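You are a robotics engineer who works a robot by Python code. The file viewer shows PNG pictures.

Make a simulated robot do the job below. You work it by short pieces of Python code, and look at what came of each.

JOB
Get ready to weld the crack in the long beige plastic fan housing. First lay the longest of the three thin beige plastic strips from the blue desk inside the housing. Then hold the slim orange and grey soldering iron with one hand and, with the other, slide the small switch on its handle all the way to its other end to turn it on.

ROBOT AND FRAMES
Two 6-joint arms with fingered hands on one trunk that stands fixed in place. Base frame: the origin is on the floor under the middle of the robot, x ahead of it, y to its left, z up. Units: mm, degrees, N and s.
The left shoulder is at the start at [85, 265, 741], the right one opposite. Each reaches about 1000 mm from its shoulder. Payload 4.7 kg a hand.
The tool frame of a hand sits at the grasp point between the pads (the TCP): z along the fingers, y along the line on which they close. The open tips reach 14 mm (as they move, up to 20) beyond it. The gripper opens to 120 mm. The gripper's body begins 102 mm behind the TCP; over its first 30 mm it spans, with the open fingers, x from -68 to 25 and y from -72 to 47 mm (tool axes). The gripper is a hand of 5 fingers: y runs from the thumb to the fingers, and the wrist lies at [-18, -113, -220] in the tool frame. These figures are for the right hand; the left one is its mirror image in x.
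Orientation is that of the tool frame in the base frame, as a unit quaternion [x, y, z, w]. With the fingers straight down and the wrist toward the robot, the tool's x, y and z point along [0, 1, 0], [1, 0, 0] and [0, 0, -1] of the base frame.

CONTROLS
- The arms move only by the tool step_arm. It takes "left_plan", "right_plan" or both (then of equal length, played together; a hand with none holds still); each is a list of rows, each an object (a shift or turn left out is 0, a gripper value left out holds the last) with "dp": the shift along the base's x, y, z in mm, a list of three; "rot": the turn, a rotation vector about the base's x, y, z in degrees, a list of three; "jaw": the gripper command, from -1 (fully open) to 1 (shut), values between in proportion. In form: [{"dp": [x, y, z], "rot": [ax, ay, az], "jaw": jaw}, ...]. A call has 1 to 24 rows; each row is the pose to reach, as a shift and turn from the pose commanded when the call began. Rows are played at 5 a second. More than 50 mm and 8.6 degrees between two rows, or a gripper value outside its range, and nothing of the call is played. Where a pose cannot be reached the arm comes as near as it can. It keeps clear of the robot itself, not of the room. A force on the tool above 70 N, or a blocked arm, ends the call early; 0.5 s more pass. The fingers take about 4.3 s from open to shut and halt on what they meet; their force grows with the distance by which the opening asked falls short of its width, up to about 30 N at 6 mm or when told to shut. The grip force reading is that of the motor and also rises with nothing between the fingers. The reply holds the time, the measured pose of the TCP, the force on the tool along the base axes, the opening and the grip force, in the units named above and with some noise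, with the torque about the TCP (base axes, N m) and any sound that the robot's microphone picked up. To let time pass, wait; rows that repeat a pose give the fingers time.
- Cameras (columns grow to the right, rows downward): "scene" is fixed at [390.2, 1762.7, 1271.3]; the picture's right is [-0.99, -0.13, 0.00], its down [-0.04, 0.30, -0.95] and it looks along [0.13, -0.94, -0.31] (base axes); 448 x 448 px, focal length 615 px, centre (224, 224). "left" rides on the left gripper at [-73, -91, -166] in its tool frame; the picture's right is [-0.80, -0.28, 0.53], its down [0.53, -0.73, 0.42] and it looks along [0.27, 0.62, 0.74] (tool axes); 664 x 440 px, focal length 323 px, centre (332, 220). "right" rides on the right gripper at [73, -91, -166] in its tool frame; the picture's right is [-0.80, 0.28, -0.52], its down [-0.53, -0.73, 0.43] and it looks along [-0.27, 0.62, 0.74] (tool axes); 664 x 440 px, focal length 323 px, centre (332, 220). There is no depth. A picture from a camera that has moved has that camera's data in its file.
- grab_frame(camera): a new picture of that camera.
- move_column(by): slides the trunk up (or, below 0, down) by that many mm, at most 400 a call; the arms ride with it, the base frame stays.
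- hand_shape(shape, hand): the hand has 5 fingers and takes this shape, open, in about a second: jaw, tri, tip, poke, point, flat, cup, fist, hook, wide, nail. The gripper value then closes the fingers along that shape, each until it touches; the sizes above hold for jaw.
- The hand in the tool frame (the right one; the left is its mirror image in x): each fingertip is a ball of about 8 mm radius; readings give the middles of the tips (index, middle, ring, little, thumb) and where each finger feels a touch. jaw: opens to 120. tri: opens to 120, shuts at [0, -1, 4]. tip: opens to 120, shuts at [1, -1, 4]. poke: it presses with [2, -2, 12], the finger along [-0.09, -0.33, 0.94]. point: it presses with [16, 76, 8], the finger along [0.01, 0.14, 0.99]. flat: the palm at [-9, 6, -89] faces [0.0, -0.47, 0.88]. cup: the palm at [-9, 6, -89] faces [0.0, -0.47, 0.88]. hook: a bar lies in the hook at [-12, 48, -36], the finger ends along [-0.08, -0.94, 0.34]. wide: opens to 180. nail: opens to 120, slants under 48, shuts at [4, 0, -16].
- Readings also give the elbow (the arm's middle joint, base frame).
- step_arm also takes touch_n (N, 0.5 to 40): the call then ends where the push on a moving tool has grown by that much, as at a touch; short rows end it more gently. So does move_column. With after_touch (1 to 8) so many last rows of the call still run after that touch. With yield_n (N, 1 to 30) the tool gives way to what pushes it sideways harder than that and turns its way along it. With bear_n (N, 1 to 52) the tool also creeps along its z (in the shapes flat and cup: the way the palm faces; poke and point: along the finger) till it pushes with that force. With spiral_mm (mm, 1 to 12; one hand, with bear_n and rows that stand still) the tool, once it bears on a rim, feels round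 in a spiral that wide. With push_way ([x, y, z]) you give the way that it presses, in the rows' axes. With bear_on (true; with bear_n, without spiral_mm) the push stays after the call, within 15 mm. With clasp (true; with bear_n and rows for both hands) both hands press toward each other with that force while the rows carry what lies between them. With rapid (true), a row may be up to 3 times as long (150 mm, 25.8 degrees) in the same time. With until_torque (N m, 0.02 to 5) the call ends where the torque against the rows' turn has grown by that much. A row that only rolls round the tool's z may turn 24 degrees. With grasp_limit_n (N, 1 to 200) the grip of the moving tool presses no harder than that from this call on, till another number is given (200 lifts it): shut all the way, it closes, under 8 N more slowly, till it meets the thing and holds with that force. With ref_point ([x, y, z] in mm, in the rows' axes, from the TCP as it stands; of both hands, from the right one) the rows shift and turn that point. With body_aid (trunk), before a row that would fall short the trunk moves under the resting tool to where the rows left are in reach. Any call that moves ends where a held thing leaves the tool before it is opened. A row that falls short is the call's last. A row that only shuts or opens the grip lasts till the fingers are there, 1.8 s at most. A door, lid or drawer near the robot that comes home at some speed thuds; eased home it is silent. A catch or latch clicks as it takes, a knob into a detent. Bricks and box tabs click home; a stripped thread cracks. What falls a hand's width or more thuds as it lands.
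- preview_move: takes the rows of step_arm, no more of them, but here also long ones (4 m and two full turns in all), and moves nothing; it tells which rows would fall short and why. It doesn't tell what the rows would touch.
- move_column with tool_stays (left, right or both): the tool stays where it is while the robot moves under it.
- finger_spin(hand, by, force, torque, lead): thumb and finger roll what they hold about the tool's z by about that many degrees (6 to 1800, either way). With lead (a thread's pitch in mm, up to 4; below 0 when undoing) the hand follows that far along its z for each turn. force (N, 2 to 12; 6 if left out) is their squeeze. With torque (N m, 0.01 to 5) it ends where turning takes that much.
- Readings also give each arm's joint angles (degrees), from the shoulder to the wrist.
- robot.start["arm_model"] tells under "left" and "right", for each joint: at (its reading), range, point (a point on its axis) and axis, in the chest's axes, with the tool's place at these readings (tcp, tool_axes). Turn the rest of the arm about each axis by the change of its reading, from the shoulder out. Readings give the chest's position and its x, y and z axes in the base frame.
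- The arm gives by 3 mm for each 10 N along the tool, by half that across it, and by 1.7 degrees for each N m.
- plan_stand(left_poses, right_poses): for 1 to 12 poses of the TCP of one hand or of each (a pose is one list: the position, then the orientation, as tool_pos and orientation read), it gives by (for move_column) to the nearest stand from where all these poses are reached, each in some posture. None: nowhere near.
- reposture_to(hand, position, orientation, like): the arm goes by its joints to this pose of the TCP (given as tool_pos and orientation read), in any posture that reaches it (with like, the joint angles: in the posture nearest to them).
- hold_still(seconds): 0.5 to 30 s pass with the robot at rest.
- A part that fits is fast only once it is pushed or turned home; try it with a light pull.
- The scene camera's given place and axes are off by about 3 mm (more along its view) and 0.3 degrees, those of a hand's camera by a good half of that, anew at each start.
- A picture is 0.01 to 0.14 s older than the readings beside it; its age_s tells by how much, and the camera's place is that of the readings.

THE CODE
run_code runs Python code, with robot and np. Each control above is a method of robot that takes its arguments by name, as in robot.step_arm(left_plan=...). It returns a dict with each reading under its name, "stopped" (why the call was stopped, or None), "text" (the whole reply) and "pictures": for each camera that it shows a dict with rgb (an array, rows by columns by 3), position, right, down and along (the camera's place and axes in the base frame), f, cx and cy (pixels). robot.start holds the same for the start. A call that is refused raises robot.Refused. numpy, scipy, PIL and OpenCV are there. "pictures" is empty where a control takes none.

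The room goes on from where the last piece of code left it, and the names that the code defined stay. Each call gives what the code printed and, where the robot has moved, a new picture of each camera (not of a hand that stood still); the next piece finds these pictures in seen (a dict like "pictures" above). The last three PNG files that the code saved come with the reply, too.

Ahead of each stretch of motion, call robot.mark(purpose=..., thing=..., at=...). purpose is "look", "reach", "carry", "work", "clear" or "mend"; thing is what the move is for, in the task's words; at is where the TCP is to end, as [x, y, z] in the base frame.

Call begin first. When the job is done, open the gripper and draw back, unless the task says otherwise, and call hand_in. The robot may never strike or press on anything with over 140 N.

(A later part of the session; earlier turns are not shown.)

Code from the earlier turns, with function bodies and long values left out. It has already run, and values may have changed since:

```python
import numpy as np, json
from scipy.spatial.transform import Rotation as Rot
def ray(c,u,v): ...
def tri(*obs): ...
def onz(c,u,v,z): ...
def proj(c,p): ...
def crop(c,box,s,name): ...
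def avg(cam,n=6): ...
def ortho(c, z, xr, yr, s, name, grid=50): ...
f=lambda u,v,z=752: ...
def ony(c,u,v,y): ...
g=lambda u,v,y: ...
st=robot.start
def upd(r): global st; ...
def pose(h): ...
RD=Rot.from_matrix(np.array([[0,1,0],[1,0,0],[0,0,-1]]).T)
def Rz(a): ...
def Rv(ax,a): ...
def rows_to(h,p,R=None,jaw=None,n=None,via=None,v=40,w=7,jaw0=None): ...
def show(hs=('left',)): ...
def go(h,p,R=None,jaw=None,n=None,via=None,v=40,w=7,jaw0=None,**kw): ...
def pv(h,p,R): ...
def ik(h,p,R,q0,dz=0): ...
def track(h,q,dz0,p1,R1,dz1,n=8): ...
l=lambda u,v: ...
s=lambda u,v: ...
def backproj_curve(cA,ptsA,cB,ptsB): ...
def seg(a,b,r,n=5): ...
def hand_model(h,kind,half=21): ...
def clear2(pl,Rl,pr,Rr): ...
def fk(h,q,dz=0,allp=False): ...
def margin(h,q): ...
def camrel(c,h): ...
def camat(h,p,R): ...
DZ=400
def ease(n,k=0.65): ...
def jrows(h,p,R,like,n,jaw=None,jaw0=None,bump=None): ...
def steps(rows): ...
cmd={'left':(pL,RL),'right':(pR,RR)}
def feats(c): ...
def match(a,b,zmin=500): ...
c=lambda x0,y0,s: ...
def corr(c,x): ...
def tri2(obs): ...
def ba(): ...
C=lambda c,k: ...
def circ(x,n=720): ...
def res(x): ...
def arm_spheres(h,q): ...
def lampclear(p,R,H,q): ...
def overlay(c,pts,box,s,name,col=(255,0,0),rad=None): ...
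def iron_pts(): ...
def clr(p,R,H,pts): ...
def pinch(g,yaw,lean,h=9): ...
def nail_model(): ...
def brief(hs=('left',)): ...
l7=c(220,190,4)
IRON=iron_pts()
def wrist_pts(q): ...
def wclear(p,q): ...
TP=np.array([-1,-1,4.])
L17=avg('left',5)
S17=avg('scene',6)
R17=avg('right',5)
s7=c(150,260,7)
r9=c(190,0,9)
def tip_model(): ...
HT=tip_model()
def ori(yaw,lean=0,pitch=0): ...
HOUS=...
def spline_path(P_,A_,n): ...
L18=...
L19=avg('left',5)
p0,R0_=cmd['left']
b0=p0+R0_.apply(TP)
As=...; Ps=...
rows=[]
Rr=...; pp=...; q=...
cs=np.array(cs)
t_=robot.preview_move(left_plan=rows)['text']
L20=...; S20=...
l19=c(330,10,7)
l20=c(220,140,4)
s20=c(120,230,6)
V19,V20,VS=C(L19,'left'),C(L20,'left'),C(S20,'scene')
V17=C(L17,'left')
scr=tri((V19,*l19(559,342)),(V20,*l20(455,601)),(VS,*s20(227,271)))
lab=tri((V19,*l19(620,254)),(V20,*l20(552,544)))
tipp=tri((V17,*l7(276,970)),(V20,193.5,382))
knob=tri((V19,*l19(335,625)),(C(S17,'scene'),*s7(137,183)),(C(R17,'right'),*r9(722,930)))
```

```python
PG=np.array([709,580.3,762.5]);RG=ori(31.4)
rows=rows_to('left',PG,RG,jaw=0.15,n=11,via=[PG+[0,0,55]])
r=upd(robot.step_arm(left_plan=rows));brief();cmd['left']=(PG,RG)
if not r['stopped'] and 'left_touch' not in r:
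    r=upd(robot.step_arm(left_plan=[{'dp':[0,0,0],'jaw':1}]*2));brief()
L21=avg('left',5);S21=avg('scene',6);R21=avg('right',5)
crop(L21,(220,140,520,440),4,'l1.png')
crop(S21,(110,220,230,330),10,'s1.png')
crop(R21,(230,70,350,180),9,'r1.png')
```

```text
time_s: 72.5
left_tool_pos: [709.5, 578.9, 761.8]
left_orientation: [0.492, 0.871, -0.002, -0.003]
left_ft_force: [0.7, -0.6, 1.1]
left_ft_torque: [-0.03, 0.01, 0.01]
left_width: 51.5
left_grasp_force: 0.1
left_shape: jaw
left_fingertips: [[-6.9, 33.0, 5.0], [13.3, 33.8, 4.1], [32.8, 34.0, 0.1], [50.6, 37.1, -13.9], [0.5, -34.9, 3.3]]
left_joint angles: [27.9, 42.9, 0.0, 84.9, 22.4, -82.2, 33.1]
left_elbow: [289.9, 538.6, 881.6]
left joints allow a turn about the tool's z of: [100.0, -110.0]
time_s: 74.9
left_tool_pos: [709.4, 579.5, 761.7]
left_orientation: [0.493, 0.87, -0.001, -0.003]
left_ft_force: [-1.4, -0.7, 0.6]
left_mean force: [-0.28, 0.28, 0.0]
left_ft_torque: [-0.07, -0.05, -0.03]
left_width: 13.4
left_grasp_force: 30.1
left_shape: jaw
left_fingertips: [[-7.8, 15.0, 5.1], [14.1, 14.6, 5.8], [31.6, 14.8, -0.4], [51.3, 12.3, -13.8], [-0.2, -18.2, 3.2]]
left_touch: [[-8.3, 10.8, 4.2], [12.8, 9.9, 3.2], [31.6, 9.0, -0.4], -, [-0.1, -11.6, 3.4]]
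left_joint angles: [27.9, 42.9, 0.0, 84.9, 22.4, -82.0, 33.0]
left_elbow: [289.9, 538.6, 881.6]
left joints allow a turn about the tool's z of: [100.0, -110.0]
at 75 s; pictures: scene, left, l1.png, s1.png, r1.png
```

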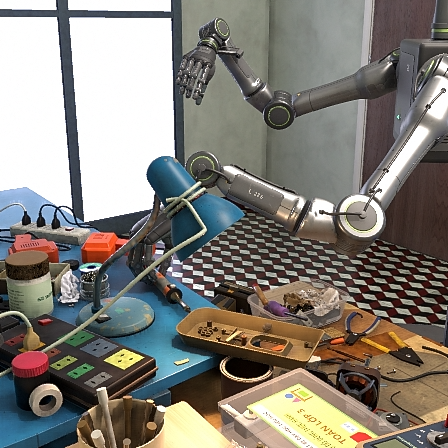

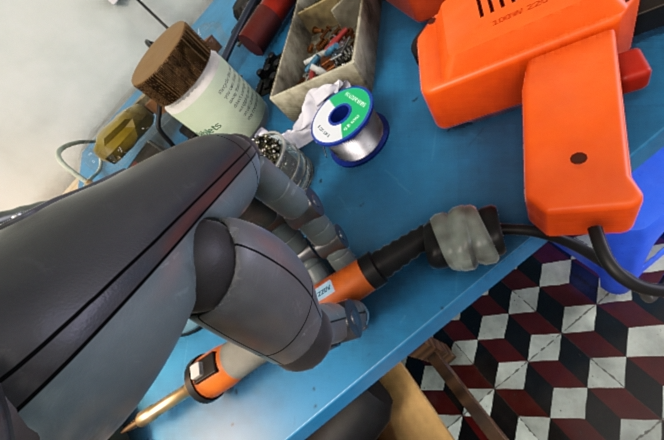

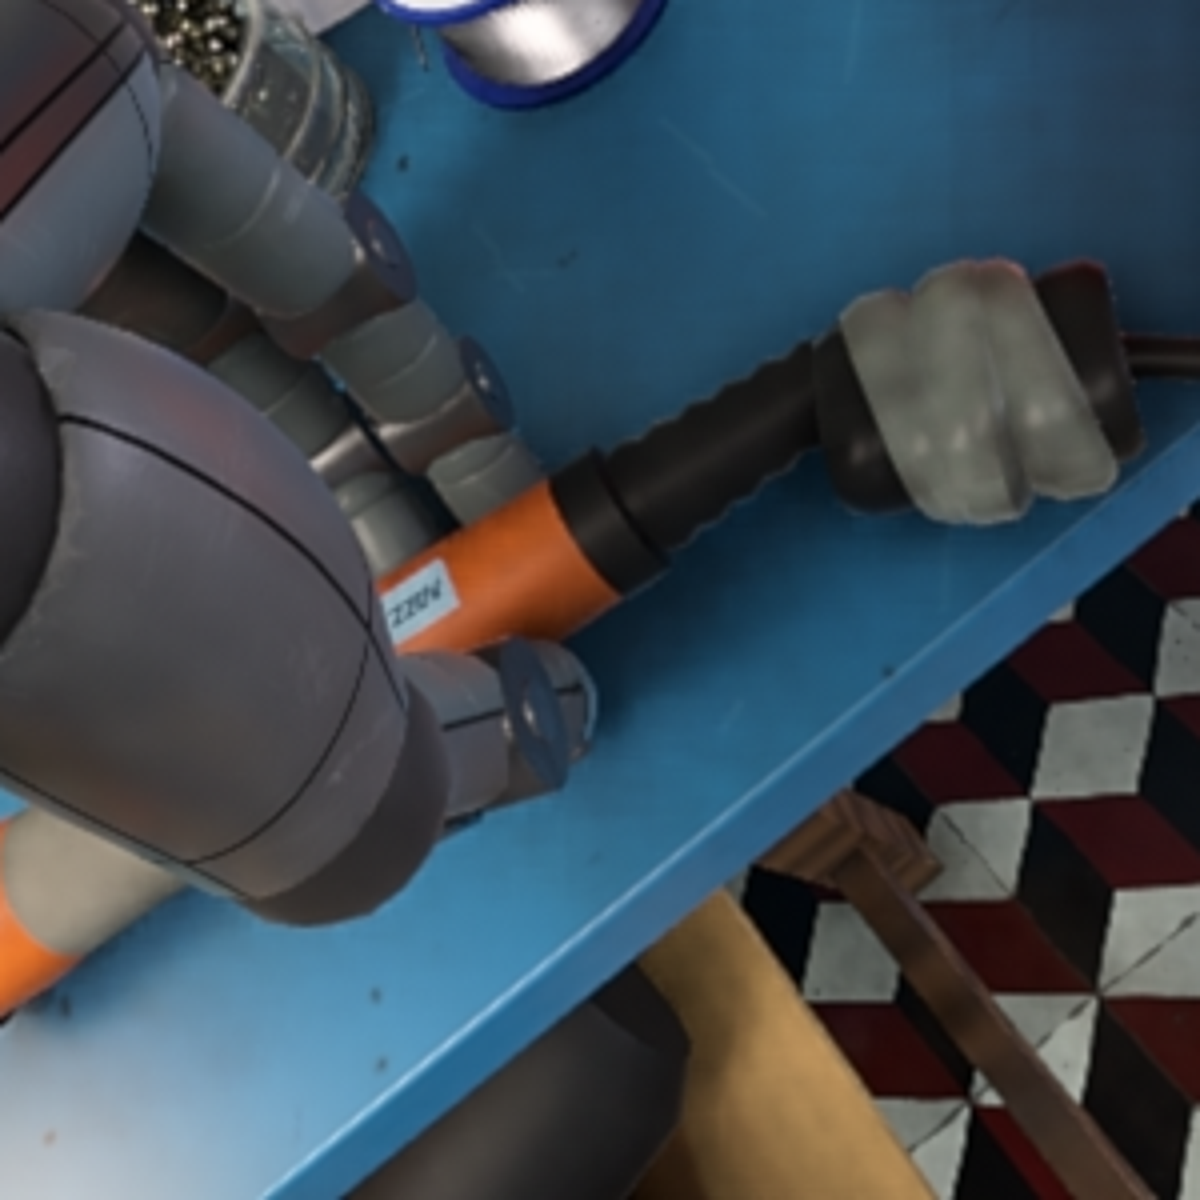

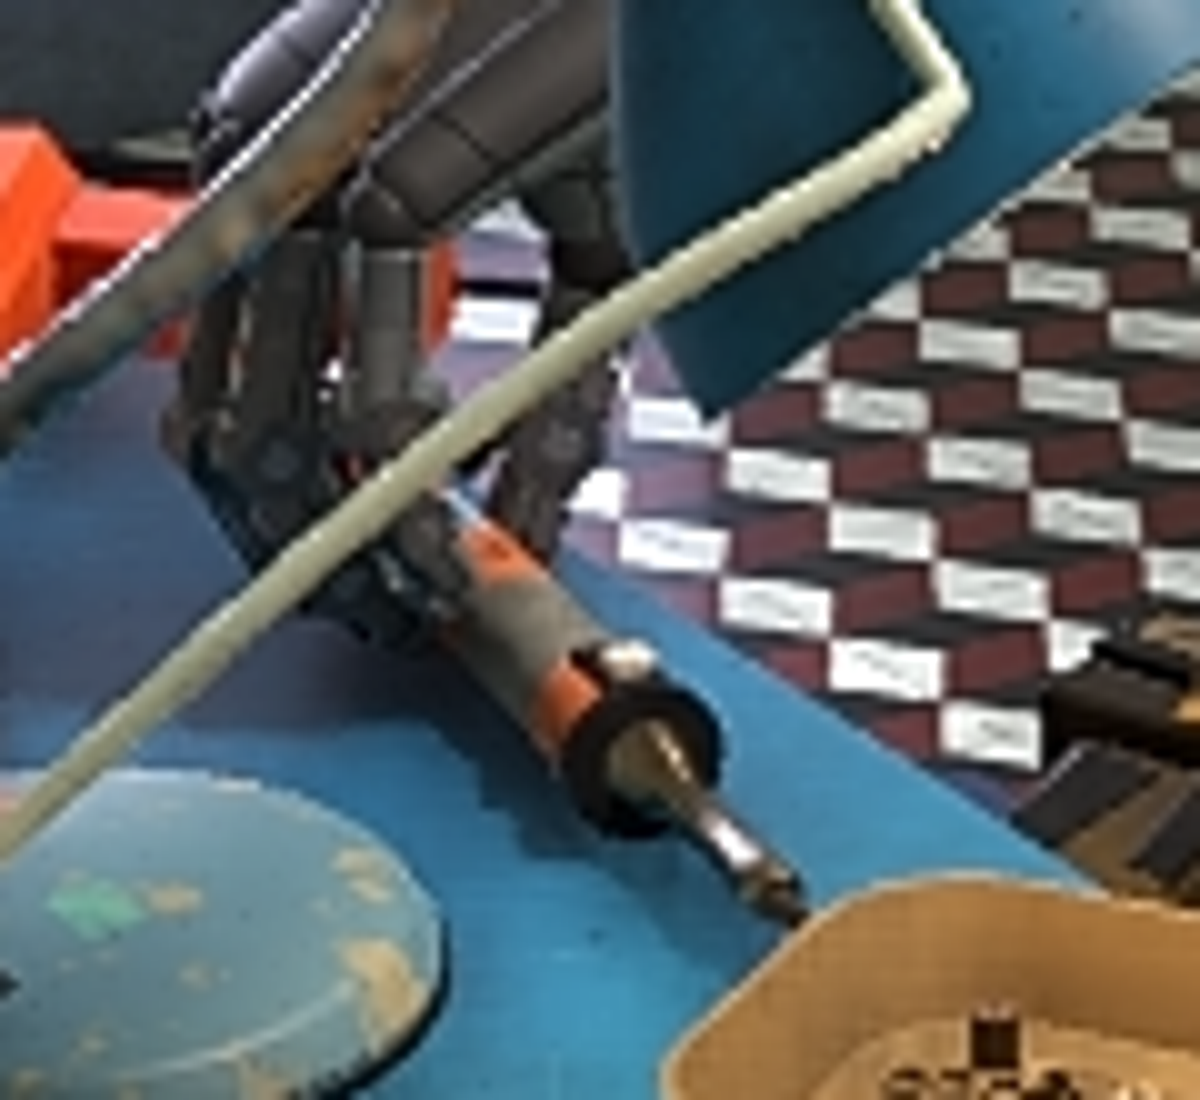

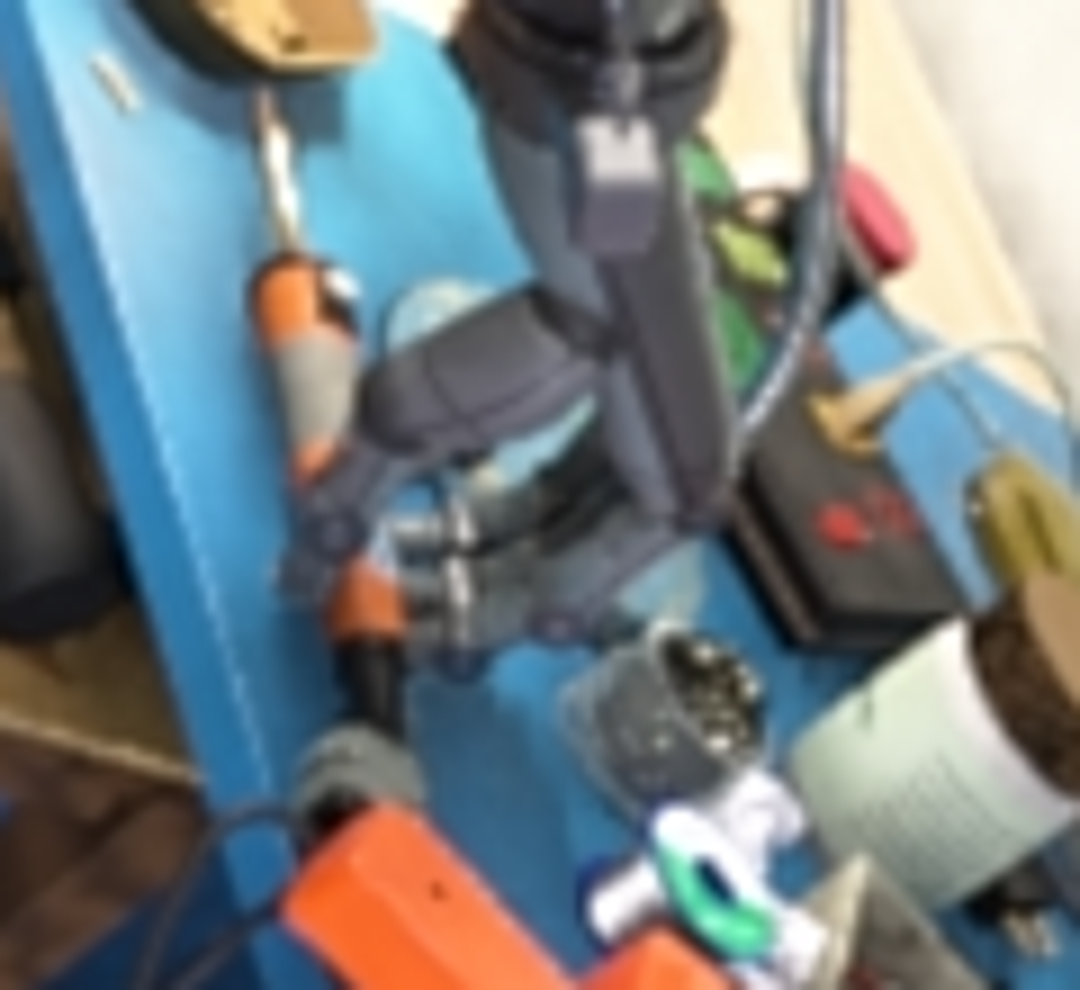

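```python
PGm,RGm=pose('left')
def jaw_model():
    S=hand_model('left','jaw',17);return S
HJ=jaw_model();IRT=np.array(seg((-95,-17,2),(-60,-8,2),18,3)+seg((-60,-5,2),(118,-2,2),15,12)+seg((118,-2,2),(216,-3,2),5,8));HJI=np.vstack([HJ,IRT])
PH=np.array([670,115,835.]);AH=[-63,25,0]
WP=[PG,[703,578,776],[660,568,800],[603,485,826],[610,290,840],PH];WA=[[31.4,0,0],[30,5,0],[26,9,0],[10,13,0],[-28,20,0],AH]
Ps,As=spline_path(WP,WA,24);q=np.array(st['left_joint angles'])
for b_,a_ in zip(Ps,As):
    Rr=ori(*a_);q,e=ik('left',b_,Rr,q,DZ)
    print(b_.round(),a_.round(),q.round(),round(e),lampclear(b_,Rr,HJI,q)[0],clr(b_,Rr,HJI,HOUS)[0],'rear',(b_+Rr.apply([-95,-17,2])).round())
robot.mark(purpose='carry',thing='slim orange and grey soldering iron',at=PH.tolist())
def rows_of(h,Ps,Rs):
    p0,R0_=cmd[h];return [{'dp':(np.array(p)-p0).tolist(),'rot':(R*R0_.inv()).as_rotvec(degrees=True).tolist()} for p,R in zip(Ps,Rs)]
P1=[[708.5,580,766],[706.5,579,772],[701,578,778],[692,576,784],[681,574,790],[671,571,795]];A1=[[31.2,1.2],[30.7,3.4],[30,5.2],[29,6.5],[28,7.5],[27,8.3]]
r=upd(robot.step_arm(left_plan=rows_of('left',P1,[ori(*a) for a in A1])));brief();cmd['left']=(np.array(P1[-1],float),ori(*A1[-1]))
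L22=avg('left',5)
crop(L21,(110,330,260,440),7,'l1.png');crop(L22,(110,330,260,440),7,'l2.png')
```

```text
[706. 579. 770.] [31.  3.  0.] [ 29.  42.   0.  85.  20. -84.  31.] 0 117.5 6.3 rear [740. 489. 763.]
[700. 577. 780.] [30.  6.  0.] [ 29.  42.   0.  87.  18. -87.  30.] 0 99.0 21.7 rear [732. 487. 768.]
[689. 575. 789.] [28.  7.  0.] [ 28.  43.   0.  90.  18. -89.  29.] 0 84.2 35.2 rear [718. 485. 775.]
[671. 572. 796.] [27.  8.  0.] [ 27.  44.   0.  94.  19. -92.  29.] 0 73.8 44.3 rear [699. 481. 780.]
[652. 564. 803.] [25.  9.  0.] [ 25.  45.   0.  99.  20. -94.  28.] 0 67.0 55.0 rear [676. 472. 785.]
[634. 549. 810.] [22. 11.  0.] [ 23.  45.   0. 104.  22. -96.  27.] 0 62.2 67.6 rear [653. 456. 790.]
[619. 528. 816.] [18. 11.  0.] [ 22.  45.   0. 109.  23. -98.  26.] 0 61.2 81.1 rear [631. 434. 796.]
[608. 501. 823.] [13. 12.  0.] [  21.   44.    0.  114.   23. -100.   23.] 0 68.6 96.0 rear [612. 408. 800.]
[600. 472. 828.] [ 8. 13.  0.] [  22.   41.    0.  118.   23. -103.   19.] 0 87.0 115.1 rear [596. 379. 804.]
[595. 441. 833.] [ 2. 15.  0.] [  22.   38.    0.  121.   22. -105.   15.] 0 114.3 138.7 rear [582. 349. 807.]
[593. 410. 836.] [-4. 16.  0.] [  23.   34.    0.  124.   21. -107.    9.] 0 148.8 168.0 rear [570. 321. 808.]
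[595. 379. 838.] [-10.  17.   0.] [  24.   30.    0.  125.   19. -108.    2.] 0 187.9 202.6 rear [562. 293. 808.]
[598. 347. 839.] [-16.  18.   0.] [  25.   25.    0.  126.   18. -109.   -4.] 0 231.2 241.8 rear [557. 266. 808.]
[604. 317. 840.] [-23.  19.   0.] [  26.   21.    0.  126.   17. -110.  -11.] 0 276.7 283.9 rear [554. 241. 807.]
[611. 287. 840.] [-29.  20.   0.] [  27.   17.    0.  126.   16. -109.  -17.] 0 322.9 327.2 rear [553. 217. 805.]
[619. 259. 840.] [-34.  21.   0.] [  28.   13.    0.  125.   15. -109.  -23.] 0 368.5 370.5 rear [555. 196. 804.]
[627. 232. 839.] [-39.  22.   0.] [  29.    9.    0.  123.   15. -108.  -29.] 0 412.9 412.8 rear [558. 176. 802.]
[635. 208. 839.] [-44.  23.   0.] [  30.    7.    0.  121.   15. -107.  -34.] 0 451.4 453.3 rear [562. 157. 800.]
[643. 185. 838.] [-49.  23.   0.] [  31.    4.    0.  119.   15. -106.  -38.] 0 467.2 490.9 rear [567. 141. 799.]
[651. 165. 837.] [-53.  24.   0.] [  32.    2.    0.  117.   15. -105.  -42.] 0 480.4 524.9 rear [572. 127. 797.]
[657. 148. 836.] [-56.  24.   0.] [  33.    1.    0.  116.   16. -104.  -45.] 0 491.1 553.1 rear [576. 114. 796.]
[663. 133. 836.] [-59.  25.   0.] [  33.   -0.    0.  114.   16. -103.  -47.] 0 499.4 570.8 rear [581. 104. 794.]
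[667. 122. 835.] [-62.  25.   0.] [  34.   -1.    0.  113.   17. -103.  -49.] 0 505.5 577.3 rear [584.  97. 794.]
[670. 115. 835.] [-63.  25.   0.] [  34.   -2.    0.  112.   17. -102.  -50.] 0 509.4 581.3 rear [586.  91. 793.]
time_s: 76.7
left_tool_pos: [672.6, 570.2, 794.4]
left_orientation: [0.523, 0.849, 0.038, -0.062]
left_ft_force: [0.9, 1.4, -1.3]
left_ft_torque: [0.01, -0.01, 0.02]
left_width: 12.8
left_grasp_force: 30.0
left_shape: jaw
left_fingertips: [[-6.9, 15.1, 4.9], [14.1, 14.1, 4.0], [32.1, 14.4, -1.1], [51.2, 11.2, -14.0], [-1.3, -18.8, 3.0]]
left_touch: [[-8.3, 10.5, 4.1], [12.9, 8.9, 2.6], [32.4, 6.6, 0.2], -, [-1.5, -12.3, 2.1]]
left_joint angles: [26.2, 43.9, 0.0, 95.5, 19.3, -92.0, 28.9]
left_elbow: [275.8, 546.8, 882.2]
left joints allow a turn about the tool's z of: [130.0, -50.0]
at 77 s; pictures: scene, left, l1.png, l2.png
```

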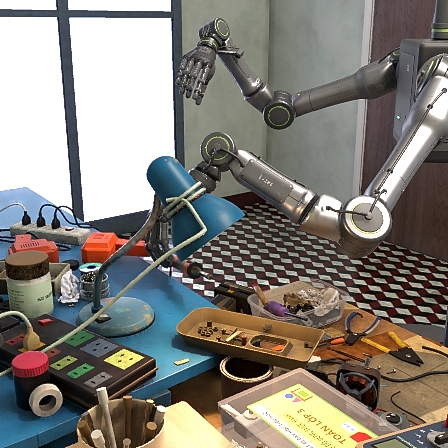

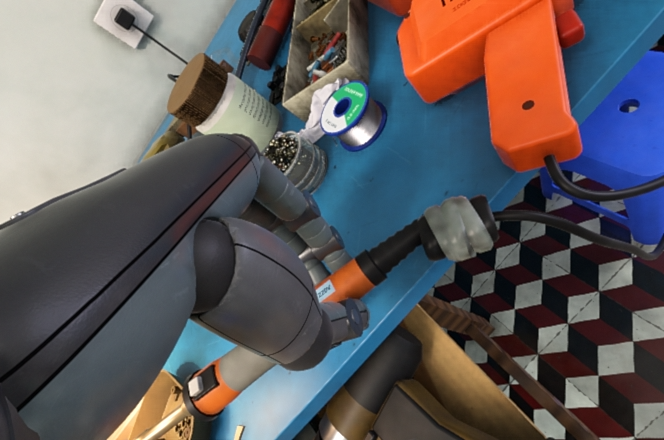

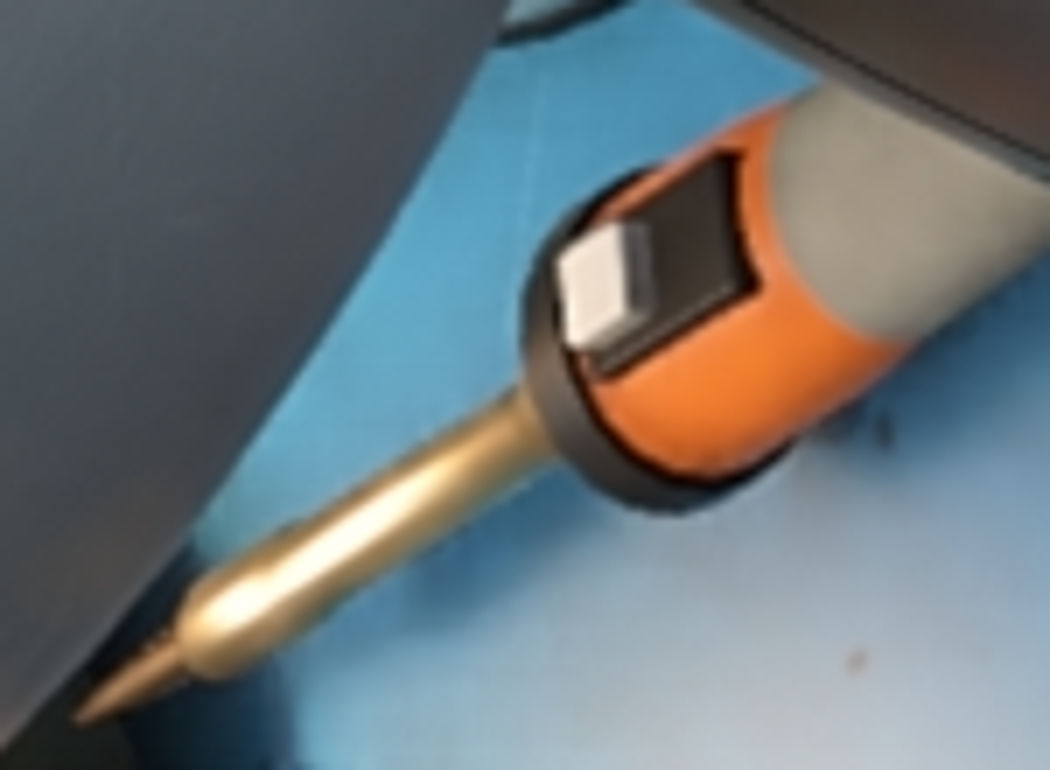

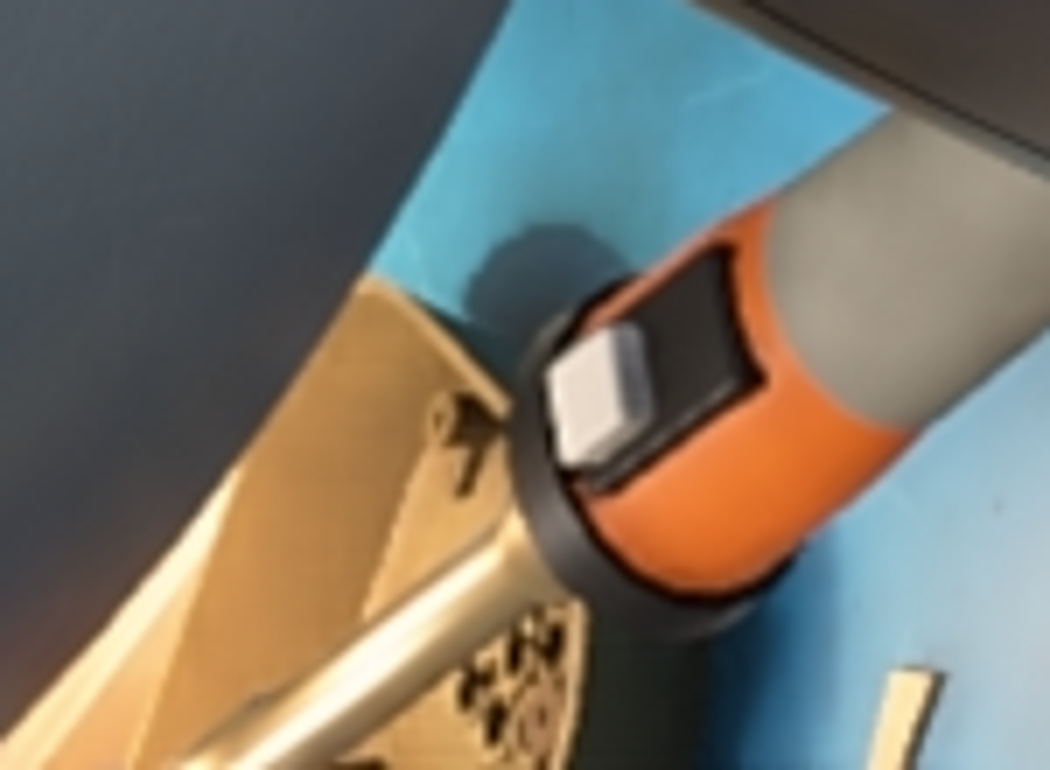

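```python
Ps,As=spline_path([cmd['left'][0],[612,490,822],[612,290,838],PH],[[27,8.3,0],[11,13,0],[-28,20,0],AH],22)
lr=rows_of('left',Ps,[ori(*a) for a in As]);RH=ori(*AH)
W=RH*RD.inv();RRf=W*Rv([1,0,0],-12)*Rz(168)*RD
kn=PH+RH.apply([108,-9,-22]);pRa=kn+W.apply([10,25,60])-RRf.apply([2.7,3,14.3]);print(kn,pRa)
rr=jrows('right',pRa,RRf,[70,0,0,55,50,-95,-70],22)
print(steps(lr),steps(rr));t_=robot.preview_move(left_plan=lr,right_plan=rr)['text'];print(t_)
HL=HJI
def at(h,row): return cmd[h][0]+row['dp'],Rot.from_rotvec(row.get('rot',[0,0,0]),degrees=True)*cmd[h][1]
cs=[clear2(*at('left',a),*at('right',b))[0] for a,b in zip(lr,rr)];print(np.array(cs))
print('final',clear2(PH,RH,kn-RRf.apply([2.7,3,14.3]),RRf),ik('right',kn-RRf.apply([2.7,3,14.3]),RRf,[70,0,0,55,50,-95,-70],DZ))
if t_.startswith('every') and min(cs)>35:
    r=upd(robot.hand_shape(shape='poke',hand='right'))
    r=upd(robot.step_arm(left_plan=lr,right_plan=rr));brief(('left','right'));cmd={'left':(PH,RH),'right':(pRa,RRf)}
    L23=avg('left',5);R23=avg('right',5);S23=avg('scene',6)
    crop(L23,(110,330,260,440),7,'l1.png');crop(S23,(100,80,300,280),6,'s1.png')
```

```text
[744.842686   163.23518937 900.58154358] [747.44960697 149.4167866  979.91274481]
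(np.float64(32.1), np.float64(6.3)) (np.float64(13.4), np.float64(1.2))
every row is in reach
left fingertips at the last pose, as now bent (base frame): [[676.0, 99.0, 828.0], [690.0, 108.0, 836.0], [702.0, 115.0, 849.0], [712.0, 122.0, 869.0], [663.0, 131.0, 832.0]]
right fingertips at the last pose, as now bent (base frame): [[724.0, 213.0, 979.0], [743.0, 218.0, 982.0], [760.0, 223.0, 991.0], [773.0, 224.0, 1017.0], [766.0, 83.0, 975.0]]
[468.5 457.5 444.1 429.2 413.6 397.7 381.  362.2 343.8 321.6 280.9 242.
 206.4 175.4 143.  109.5  82.6  64.   54.9  53.8  57.   59.1]
final (np.float64(11.2), array([118.,  -2.,   2.]), array([2., 0., 4.])) (array([ 73.81307483,  -7.9906075 ,   0.        ,  46.3328513 ,
        45.23930417, -91.09398629, -72.63482496]), np.float64(3.6840440660786153e-13))
time_s: 84.1
left_tool_pos: [671.4, 114.2, 835.6]
left_orientation: [0.95, 0.228, 0.209, -0.05]
left_ft_force: [0.7, 0.1, -1.6]
left_ft_torque: [-0.01, -0.04, -0.02]
left_width: 12.4
left_grasp_force: 29.6
left_shape: jaw
left_fingertips: [[-9.6, 13.7, 3.6], [13.3, 13.8, 5.1], [31.9, 13.9, 0.3], [51.2, 11.2, -14.0], [0.5, -19.1, 2.5]]
left_touch: [[-9.2, 8.6, 1.8], [13.6, 8.0, 4.3], [32.2, 8.4, 1.0], -, [-0.4, -12.8, 3.0]]
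left_joint angles: [34.5, -2.0, 0.0, 112.4, 17.0, -102.9, -50.2]
left_elbow: [337.8, 224.5, 797.0]
right_tool_pos: [748.5, 148.2, 980.0]
right_orientation: [-0.13, 0.985, 0.039, 0.105]
right_ft_force: [0.0, -0.2, -0.7]
right_ft_torque: [0.03, -0.03, 0.0]
right_width: 0.1
right_grasp_force: 0.0
right_shape: poke
right_fingertips: [[3.5, 1.2, 3.3], [-9.8, -4.2, -55.9], [-29.3, -8.2, -66.5], [-44.9, -10.1, -74.3], [6.9, -4.2, -49.3]]
right_joint angles: [78.2, -5.4, 0.0, 49.2, 48.8, -95.9, -68.0]
right_elbow: [484.0, -119.1, 1057.2]
left joints allow a turn about the tool's z of: [30.0, -20.0]
right joints allow a turn about the tool's z of: [50.0, -20.0]
at 84 s; pictures: scene, right, left, l1.png, s1.png
```

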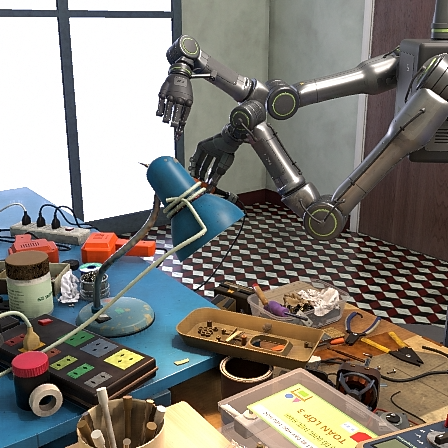

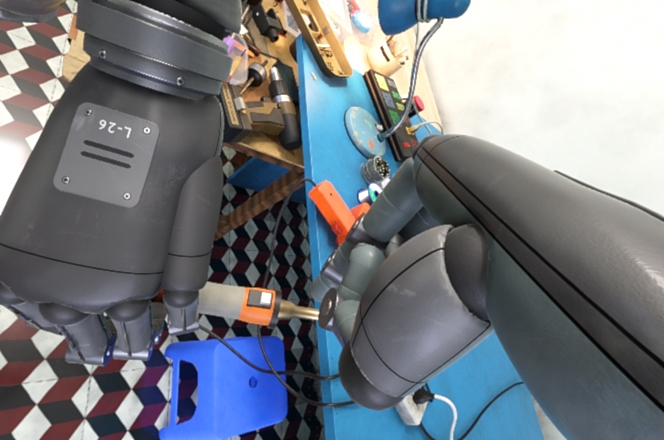

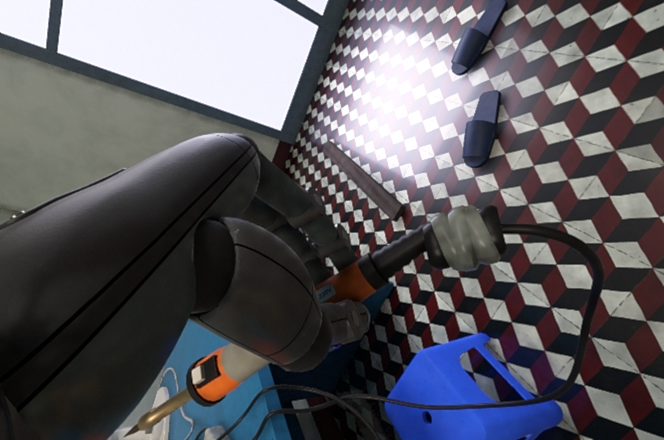

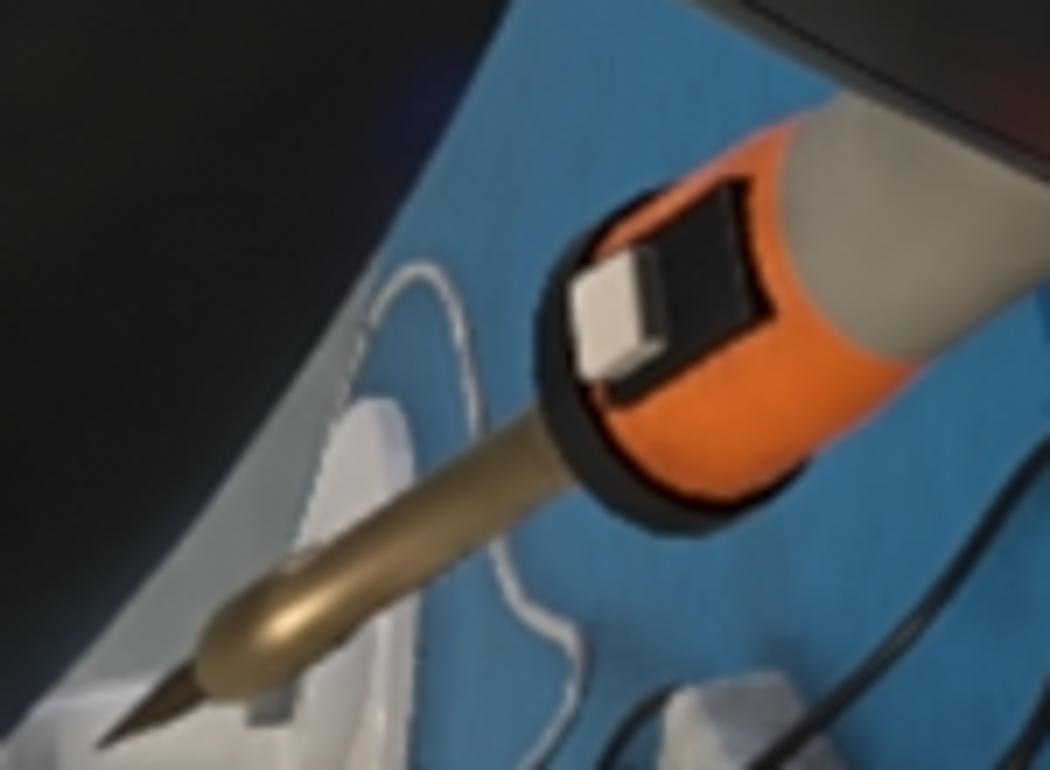

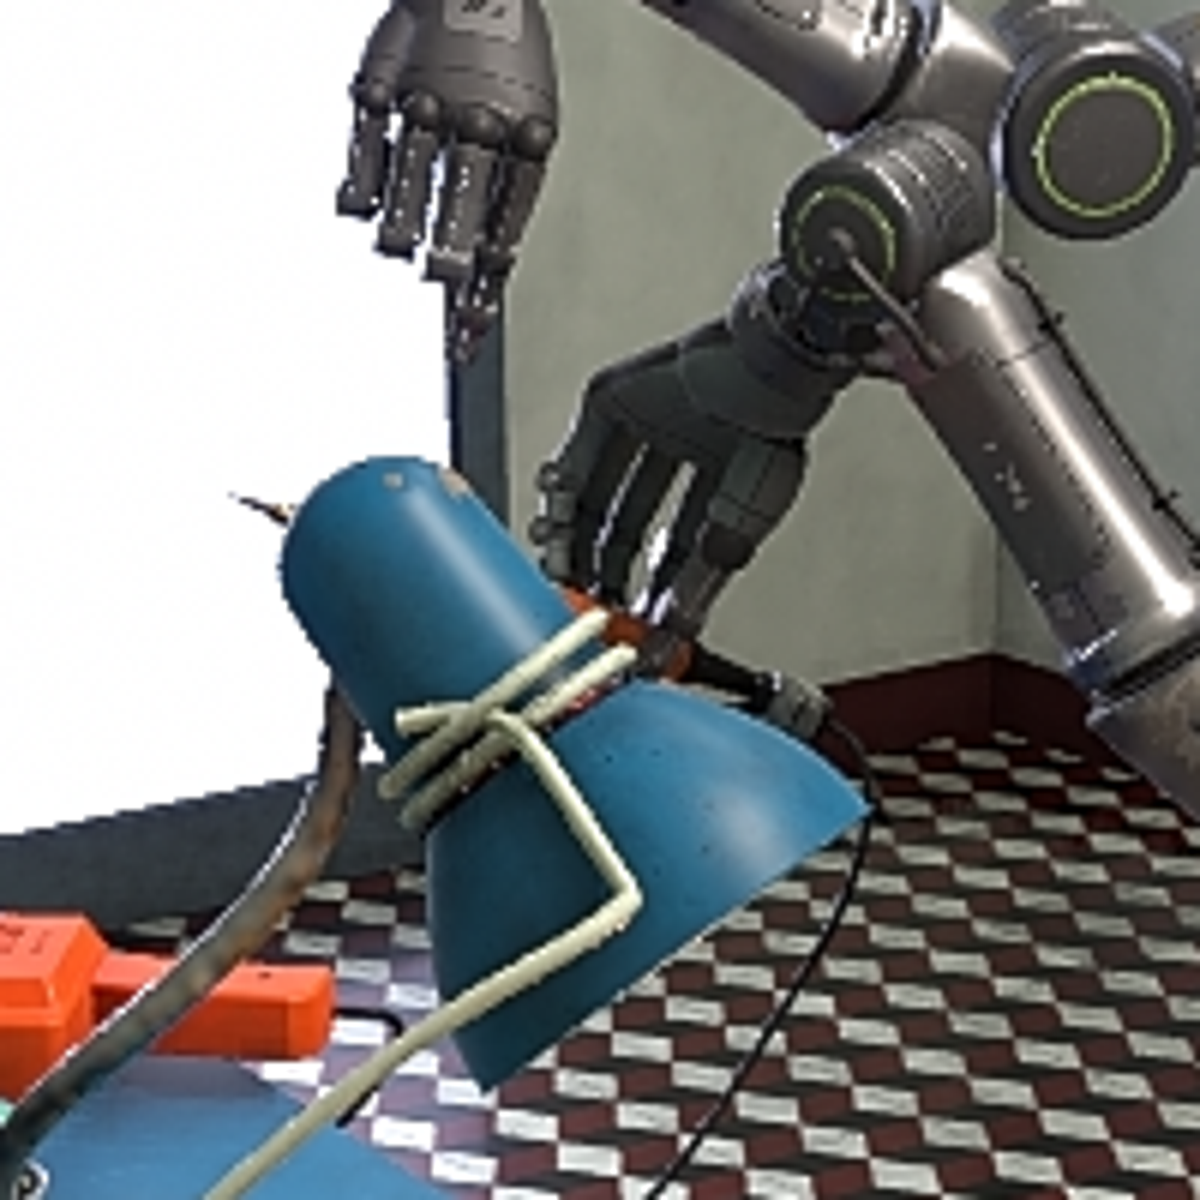

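```python
crop(L23,(180,340,250,410),14,'l1.png');crop(R23,(225,270,295,340),14,'r1.png');crop(R23,(150,190,400,400),5,'r2.png')
```

```text
at 84 s; pictures: l1.png, r1.png, r2.png
```

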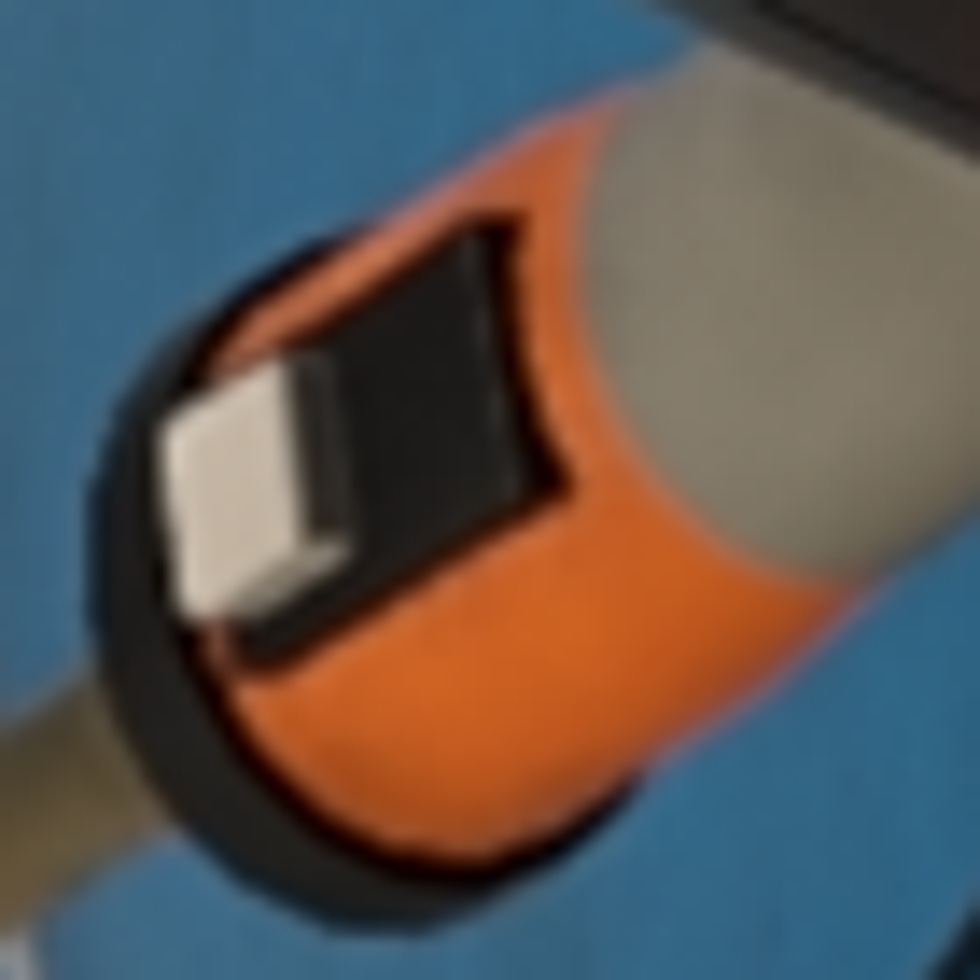

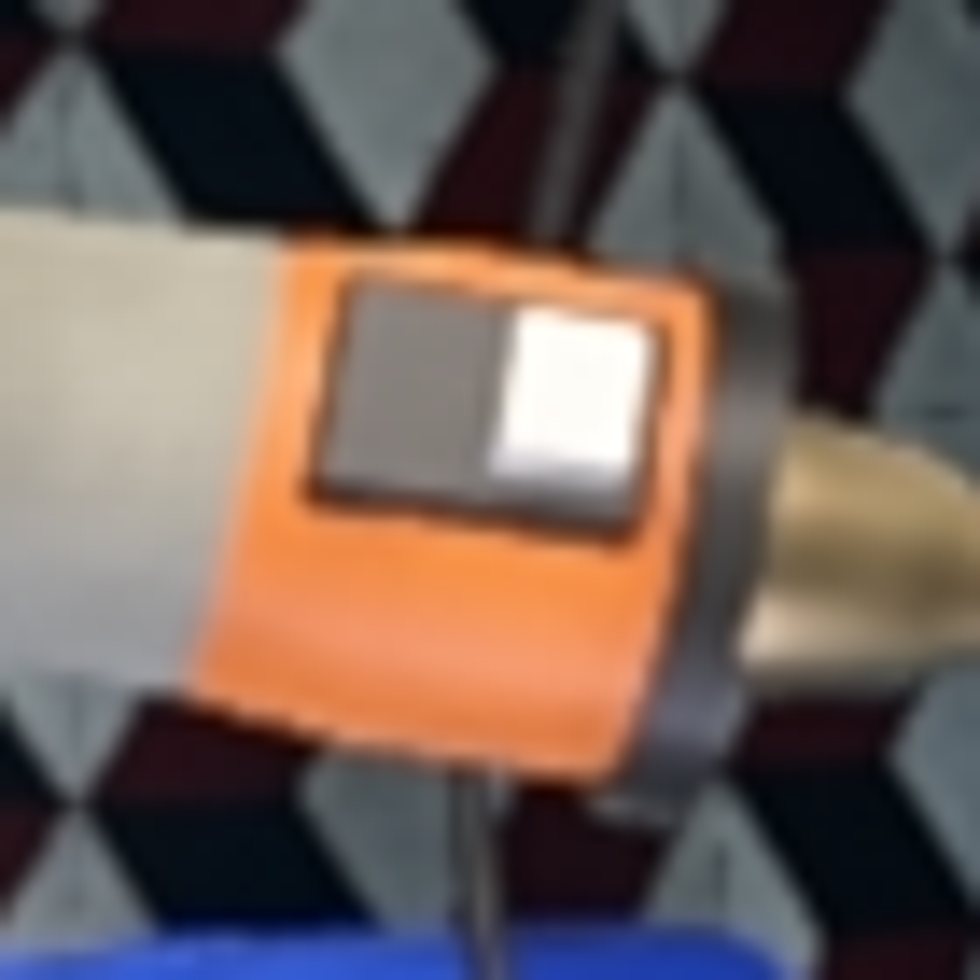

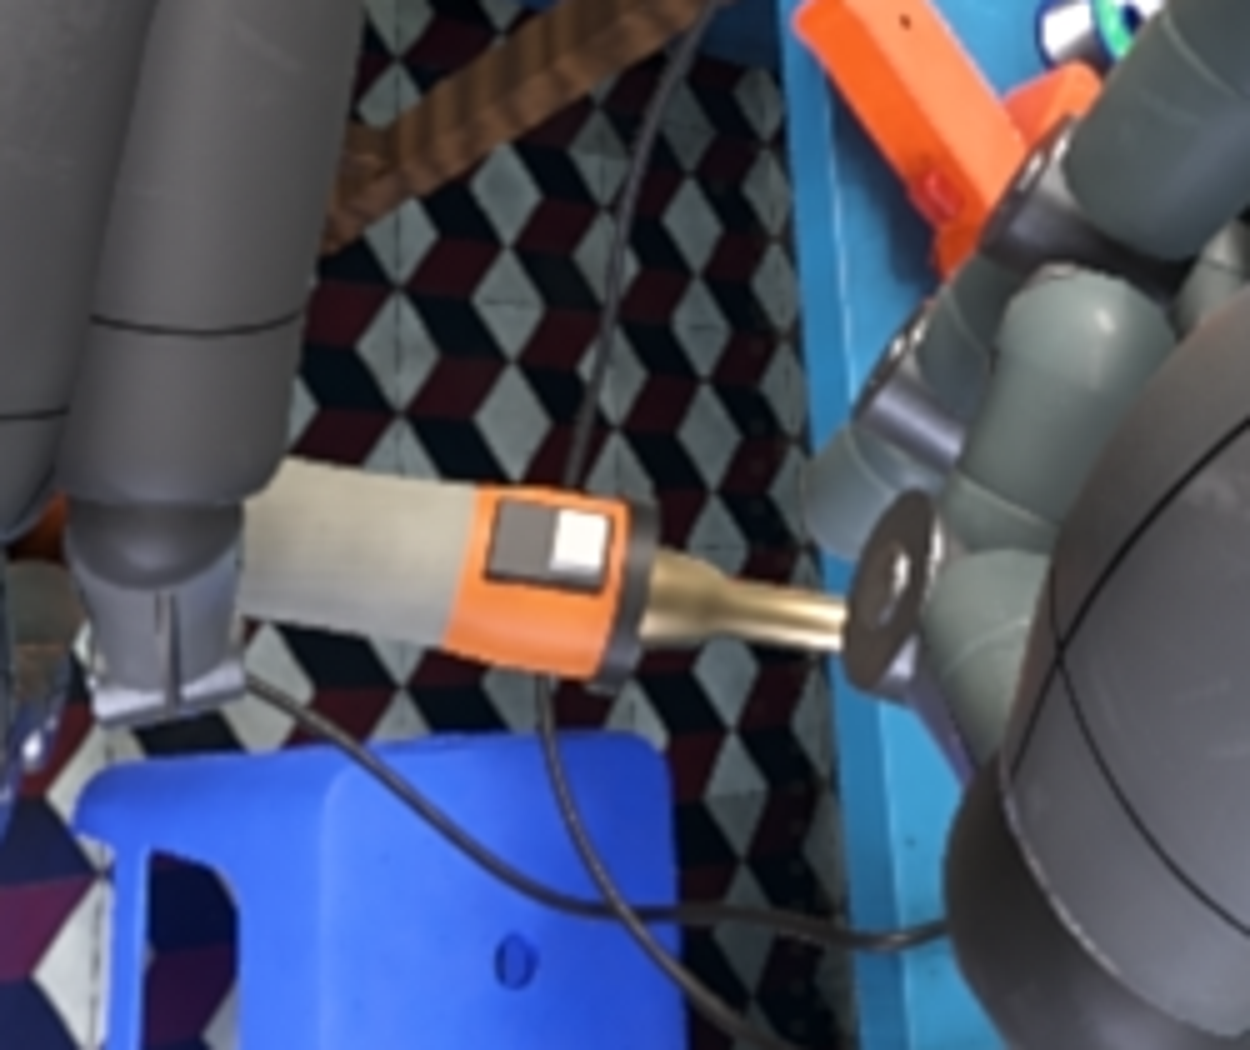

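```python
la_=c(180,340,14);ra_=c(225,270,14)
pairs={'kf+':((160,420),(640,458)),'kr+':((283,360),(500,442)),'kr-':((308,548),(520,305)),'kf-':((183,618),(655,322)),'pr+':((470,222),(315,470)),'pr-':((515,485),(350,280))}
pl,Rl=pose('left');K={}
for nm,(a,b) in pairs.items():
    p,e=tri((C(L23,'left'),*la_(*a)),(C(R23,'right'),*ra_(*b)));K[nm]=p
    p2,e2=tri((L23,*la_(*a)),(R23,*ra_(*b)))
    print(nm,p,e,Rl.inv().apply(p-pl).round(1),'raw',Rl.inv().apply(p2-pl).round(1),e2)
tp,e=tri((C(L23,'left'),110+97/7,330+748/7),(C(S23,'scene'),100+230/6,80+495/6));print('tip',tp,e,Rl.inv().apply(tp-pl).round(1))
pr_,Rr_=pose('right');fb=pr_+Rr_.apply(st['right_fingertips'][0]);print((proj(C(R23,'right'),fb)-[150,190])*5,(proj(R23,fb)-[150,190])*5)
print('table knob in tool',RGm.inv().apply(np.array([651,671.5,779.6])-PGm))
```

```text
kf+ [753.5 163.6 898. ] [0.2, 0.2] [112.9  -6.7 -16.5] raw [115.2  -5.9 -14.3] [1.7, 1.7]
kr+ [747.7 160.5 894. ] [0.2, 0.2] [105.3  -6.6 -15.7] raw [107.4  -5.7 -13.4] [1.3, 1.3]
kr- [743.7 168.  893.1] [0.3, 0.3] [104.8 -15.1 -14.9] raw [106.9 -14.4 -12.5] [1.2, 1.2]
kf- [749.5 171.4 896.9] [0.1, 0.1] [112.5 -15.5 -15.6] raw [114.7 -14.7 -13.2] [1.4, 1.4]
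pr+ [742.2 154.6 887.6] [0.3, 0.3] [ 95.7  -3.9 -13. ] raw [ 97.7  -2.9 -10.5] [1.2, 1.2]
pr- [736.9 165.3 886. ] [0.5, 0.5] [ 95.2 -15.8 -11.5] raw [ 97.2 -15.   -8.9] [1.0, 1.0]
tip [836.  215.1 922.8] [0.8, 0.8] [211.3 -15.2   1.6]
[860.00523248 493.07281566] [840.18901593 487.05738088]
table knob in tool [109.00868116  -2.90552293 -17.42513613]
at 84 s; pictures: none, as the robot has not moved
```

```python
U=Rl.apply(np.array([0.998,-0.064,-0.005]));U/=np.linalg.norm(U);N=Rl.apply([0,-0.11,-0.994]);N-=U*(N@U);N/=np.linalg.norm(N);Sd=np.cross(U,N)
KF=(K['kf+']+K['kf-'])/2
NE=np.array([2.3,3.3,13.1])
HL=HJ
for rel,lean in [(168,5),(172,5),(176,5),(172,7),(176,7)]:
    Rr=Rl*RD.inv()*Rv([1,0,0],-lean)*Rz(rel)*RD
    pe=KF+U*(4.5-11)-N*2.3-Rr.apply(NE);q,e=ik('right',pe,Rr,st['right_joint angles'],DZ)
    print(rel,lean,clear2(pl,Rl,pe,Rr),q.round(),round(e),'edge tilt',np.degrees(np.arcsin(Rr.apply([0.995,-0.03,0.085])@N)).round(1))
RP=Rl*RD.inv()*Rv([1,0,0],-6)*Rz(174)*RD
pa=KF+U*7.0+N*3.5-RP.apply(NE)
pe=KF+U*(4.5-9)-N*2.3-RP.apply(NE)
rows=rows_to('right',pa,RP,via=[pa+N*30+U*3],v=14);t_=robot.preview_move(right_plan=rows+[{'dp':(pe-cmd['right'][0]).tolist(),'rot':rows[-1]['rot']}])['text'];print(t_,clear2(pl,Rl,pe,RP))
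if t_.startswith('every') and clear2(pl,Rl,pe,RP)[0]>10:
    robot.mark(purpose='reach',thing="small switch on the soldering iron's handle",at=(pa-N*6).round(1).tolist())
    r=upd(robot.step_arm(right_plan=rows));brief(('left','right'));cmd['right']=(pa,RP)
    L24=avg('left',5);R24=avg('right',5);S24=avg('scene',6)
    crop(L24,(160,320,260,420),10,'l1.png');crop(R24,(240,240,360,350),9,'r1.png');crop(S24,(120,60,280,220),7,'s1.png')
```

```text
168 5 (np.float64(12.4), array([ 50.,  30., -98.]), array([  5., -45., -60.])) [ 68.  -9.   0.  56.  43. -90. -75.] 0 edge tilt 1.8
172 5 (np.float64(15.8), array([ 50.,  30., -98.]), array([  5., -45., -60.])) [ 69.  -9.   0.  53.  44. -91. -79.] 0 edge tilt 1.5
176 5 (np.float64(19.1), array([ 50.,  30., -98.]), array([  5., -45., -60.])) [ 71.  -9.   0.  50.  45. -91. -83.] 0 edge tilt 1.0
172 7 (np.float64(18.2), array([ 50.,  30., -98.]), array([  5., -45., -60.])) [ 71.  -9.   0.  50.  45. -91. -78.] 0 edge tilt 3.4
176 7 (np.float64(21.6), array([ 50.,  30., -98.]), array([  5., -45., -60.])) [ 73.  -8.   0.  46.  46. -91. -82.] 0 edge tilt 3.0
every row is in reach
right fingertips at the last pose, as now bent (base frame): [[747.0, 161.0, 903.0], [743.0, 152.0, 963.0], [758.0, 153.0, 979.0], [771.0, 156.0, 992.0], [730.0, 147.0, 951.0]] (np.float64(20.6), array([ 50.,  30., -98.]), array([  5., -45., -60.]))
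time_s: 86.0
left_tool_pos: [671.4, 114.3, 835.6]
left_orientation: [0.95, 0.227, 0.209, -0.05]
left_ft_force: [0.1, 0.5, -0.7]
left_ft_torque: [-0.02, -0.01, 0.03]
left_width: 12.5
left_grasp_force: 30.1
left_shape: jaw
left_fingertips: [[-9.6, 13.7, 3.6], [13.3, 13.8, 5.1], [31.9, 13.9, 0.3], [51.2, 11.2, -14.0], [0.5, -19.1, 2.5]]
left_touch: [[-9.3, 9.7, 3.2], [12.6, 8.2, 3.9], [32.0, 8.0, 1.4], -, [0.0, -12.8, 3.4]]
left_joint angles: [34.5, -2.0, 0.0, 112.4, 17.0, -102.9, -50.2]
left_elbow: [337.8, 224.5, 797.0]
right_tool_pos: [755.5, 165.7, 918.1]
right_orientation: [-0.18, 0.97, 0.048, 0.155]
right_ft_force: [-0.3, 1.0, -0.4]
right_ft_torque: [0.01, 0.03, 0.0]
right_width: 0.1
right_grasp_force: 0.0
right_shape: poke
right_fingertips: [[3.5, 1.2, 3.3], [-9.8, -4.2, -55.9], [-29.3, -8.2, -66.5], [-44.9, -10.1, -74.3], [6.9, -4.2, -49.3]]
right_joint angles: [73.5, -8.1, 0.0, 47.8, 45.8, -90.7, -80.1]
right_elbow: [471.1, -109.1, 1019.8]
right joints allow a turn about the tool's z of: [40.0, -20.0]
at 86 s; pictures: scene, right, l1.png, r1.png, s1.png
```

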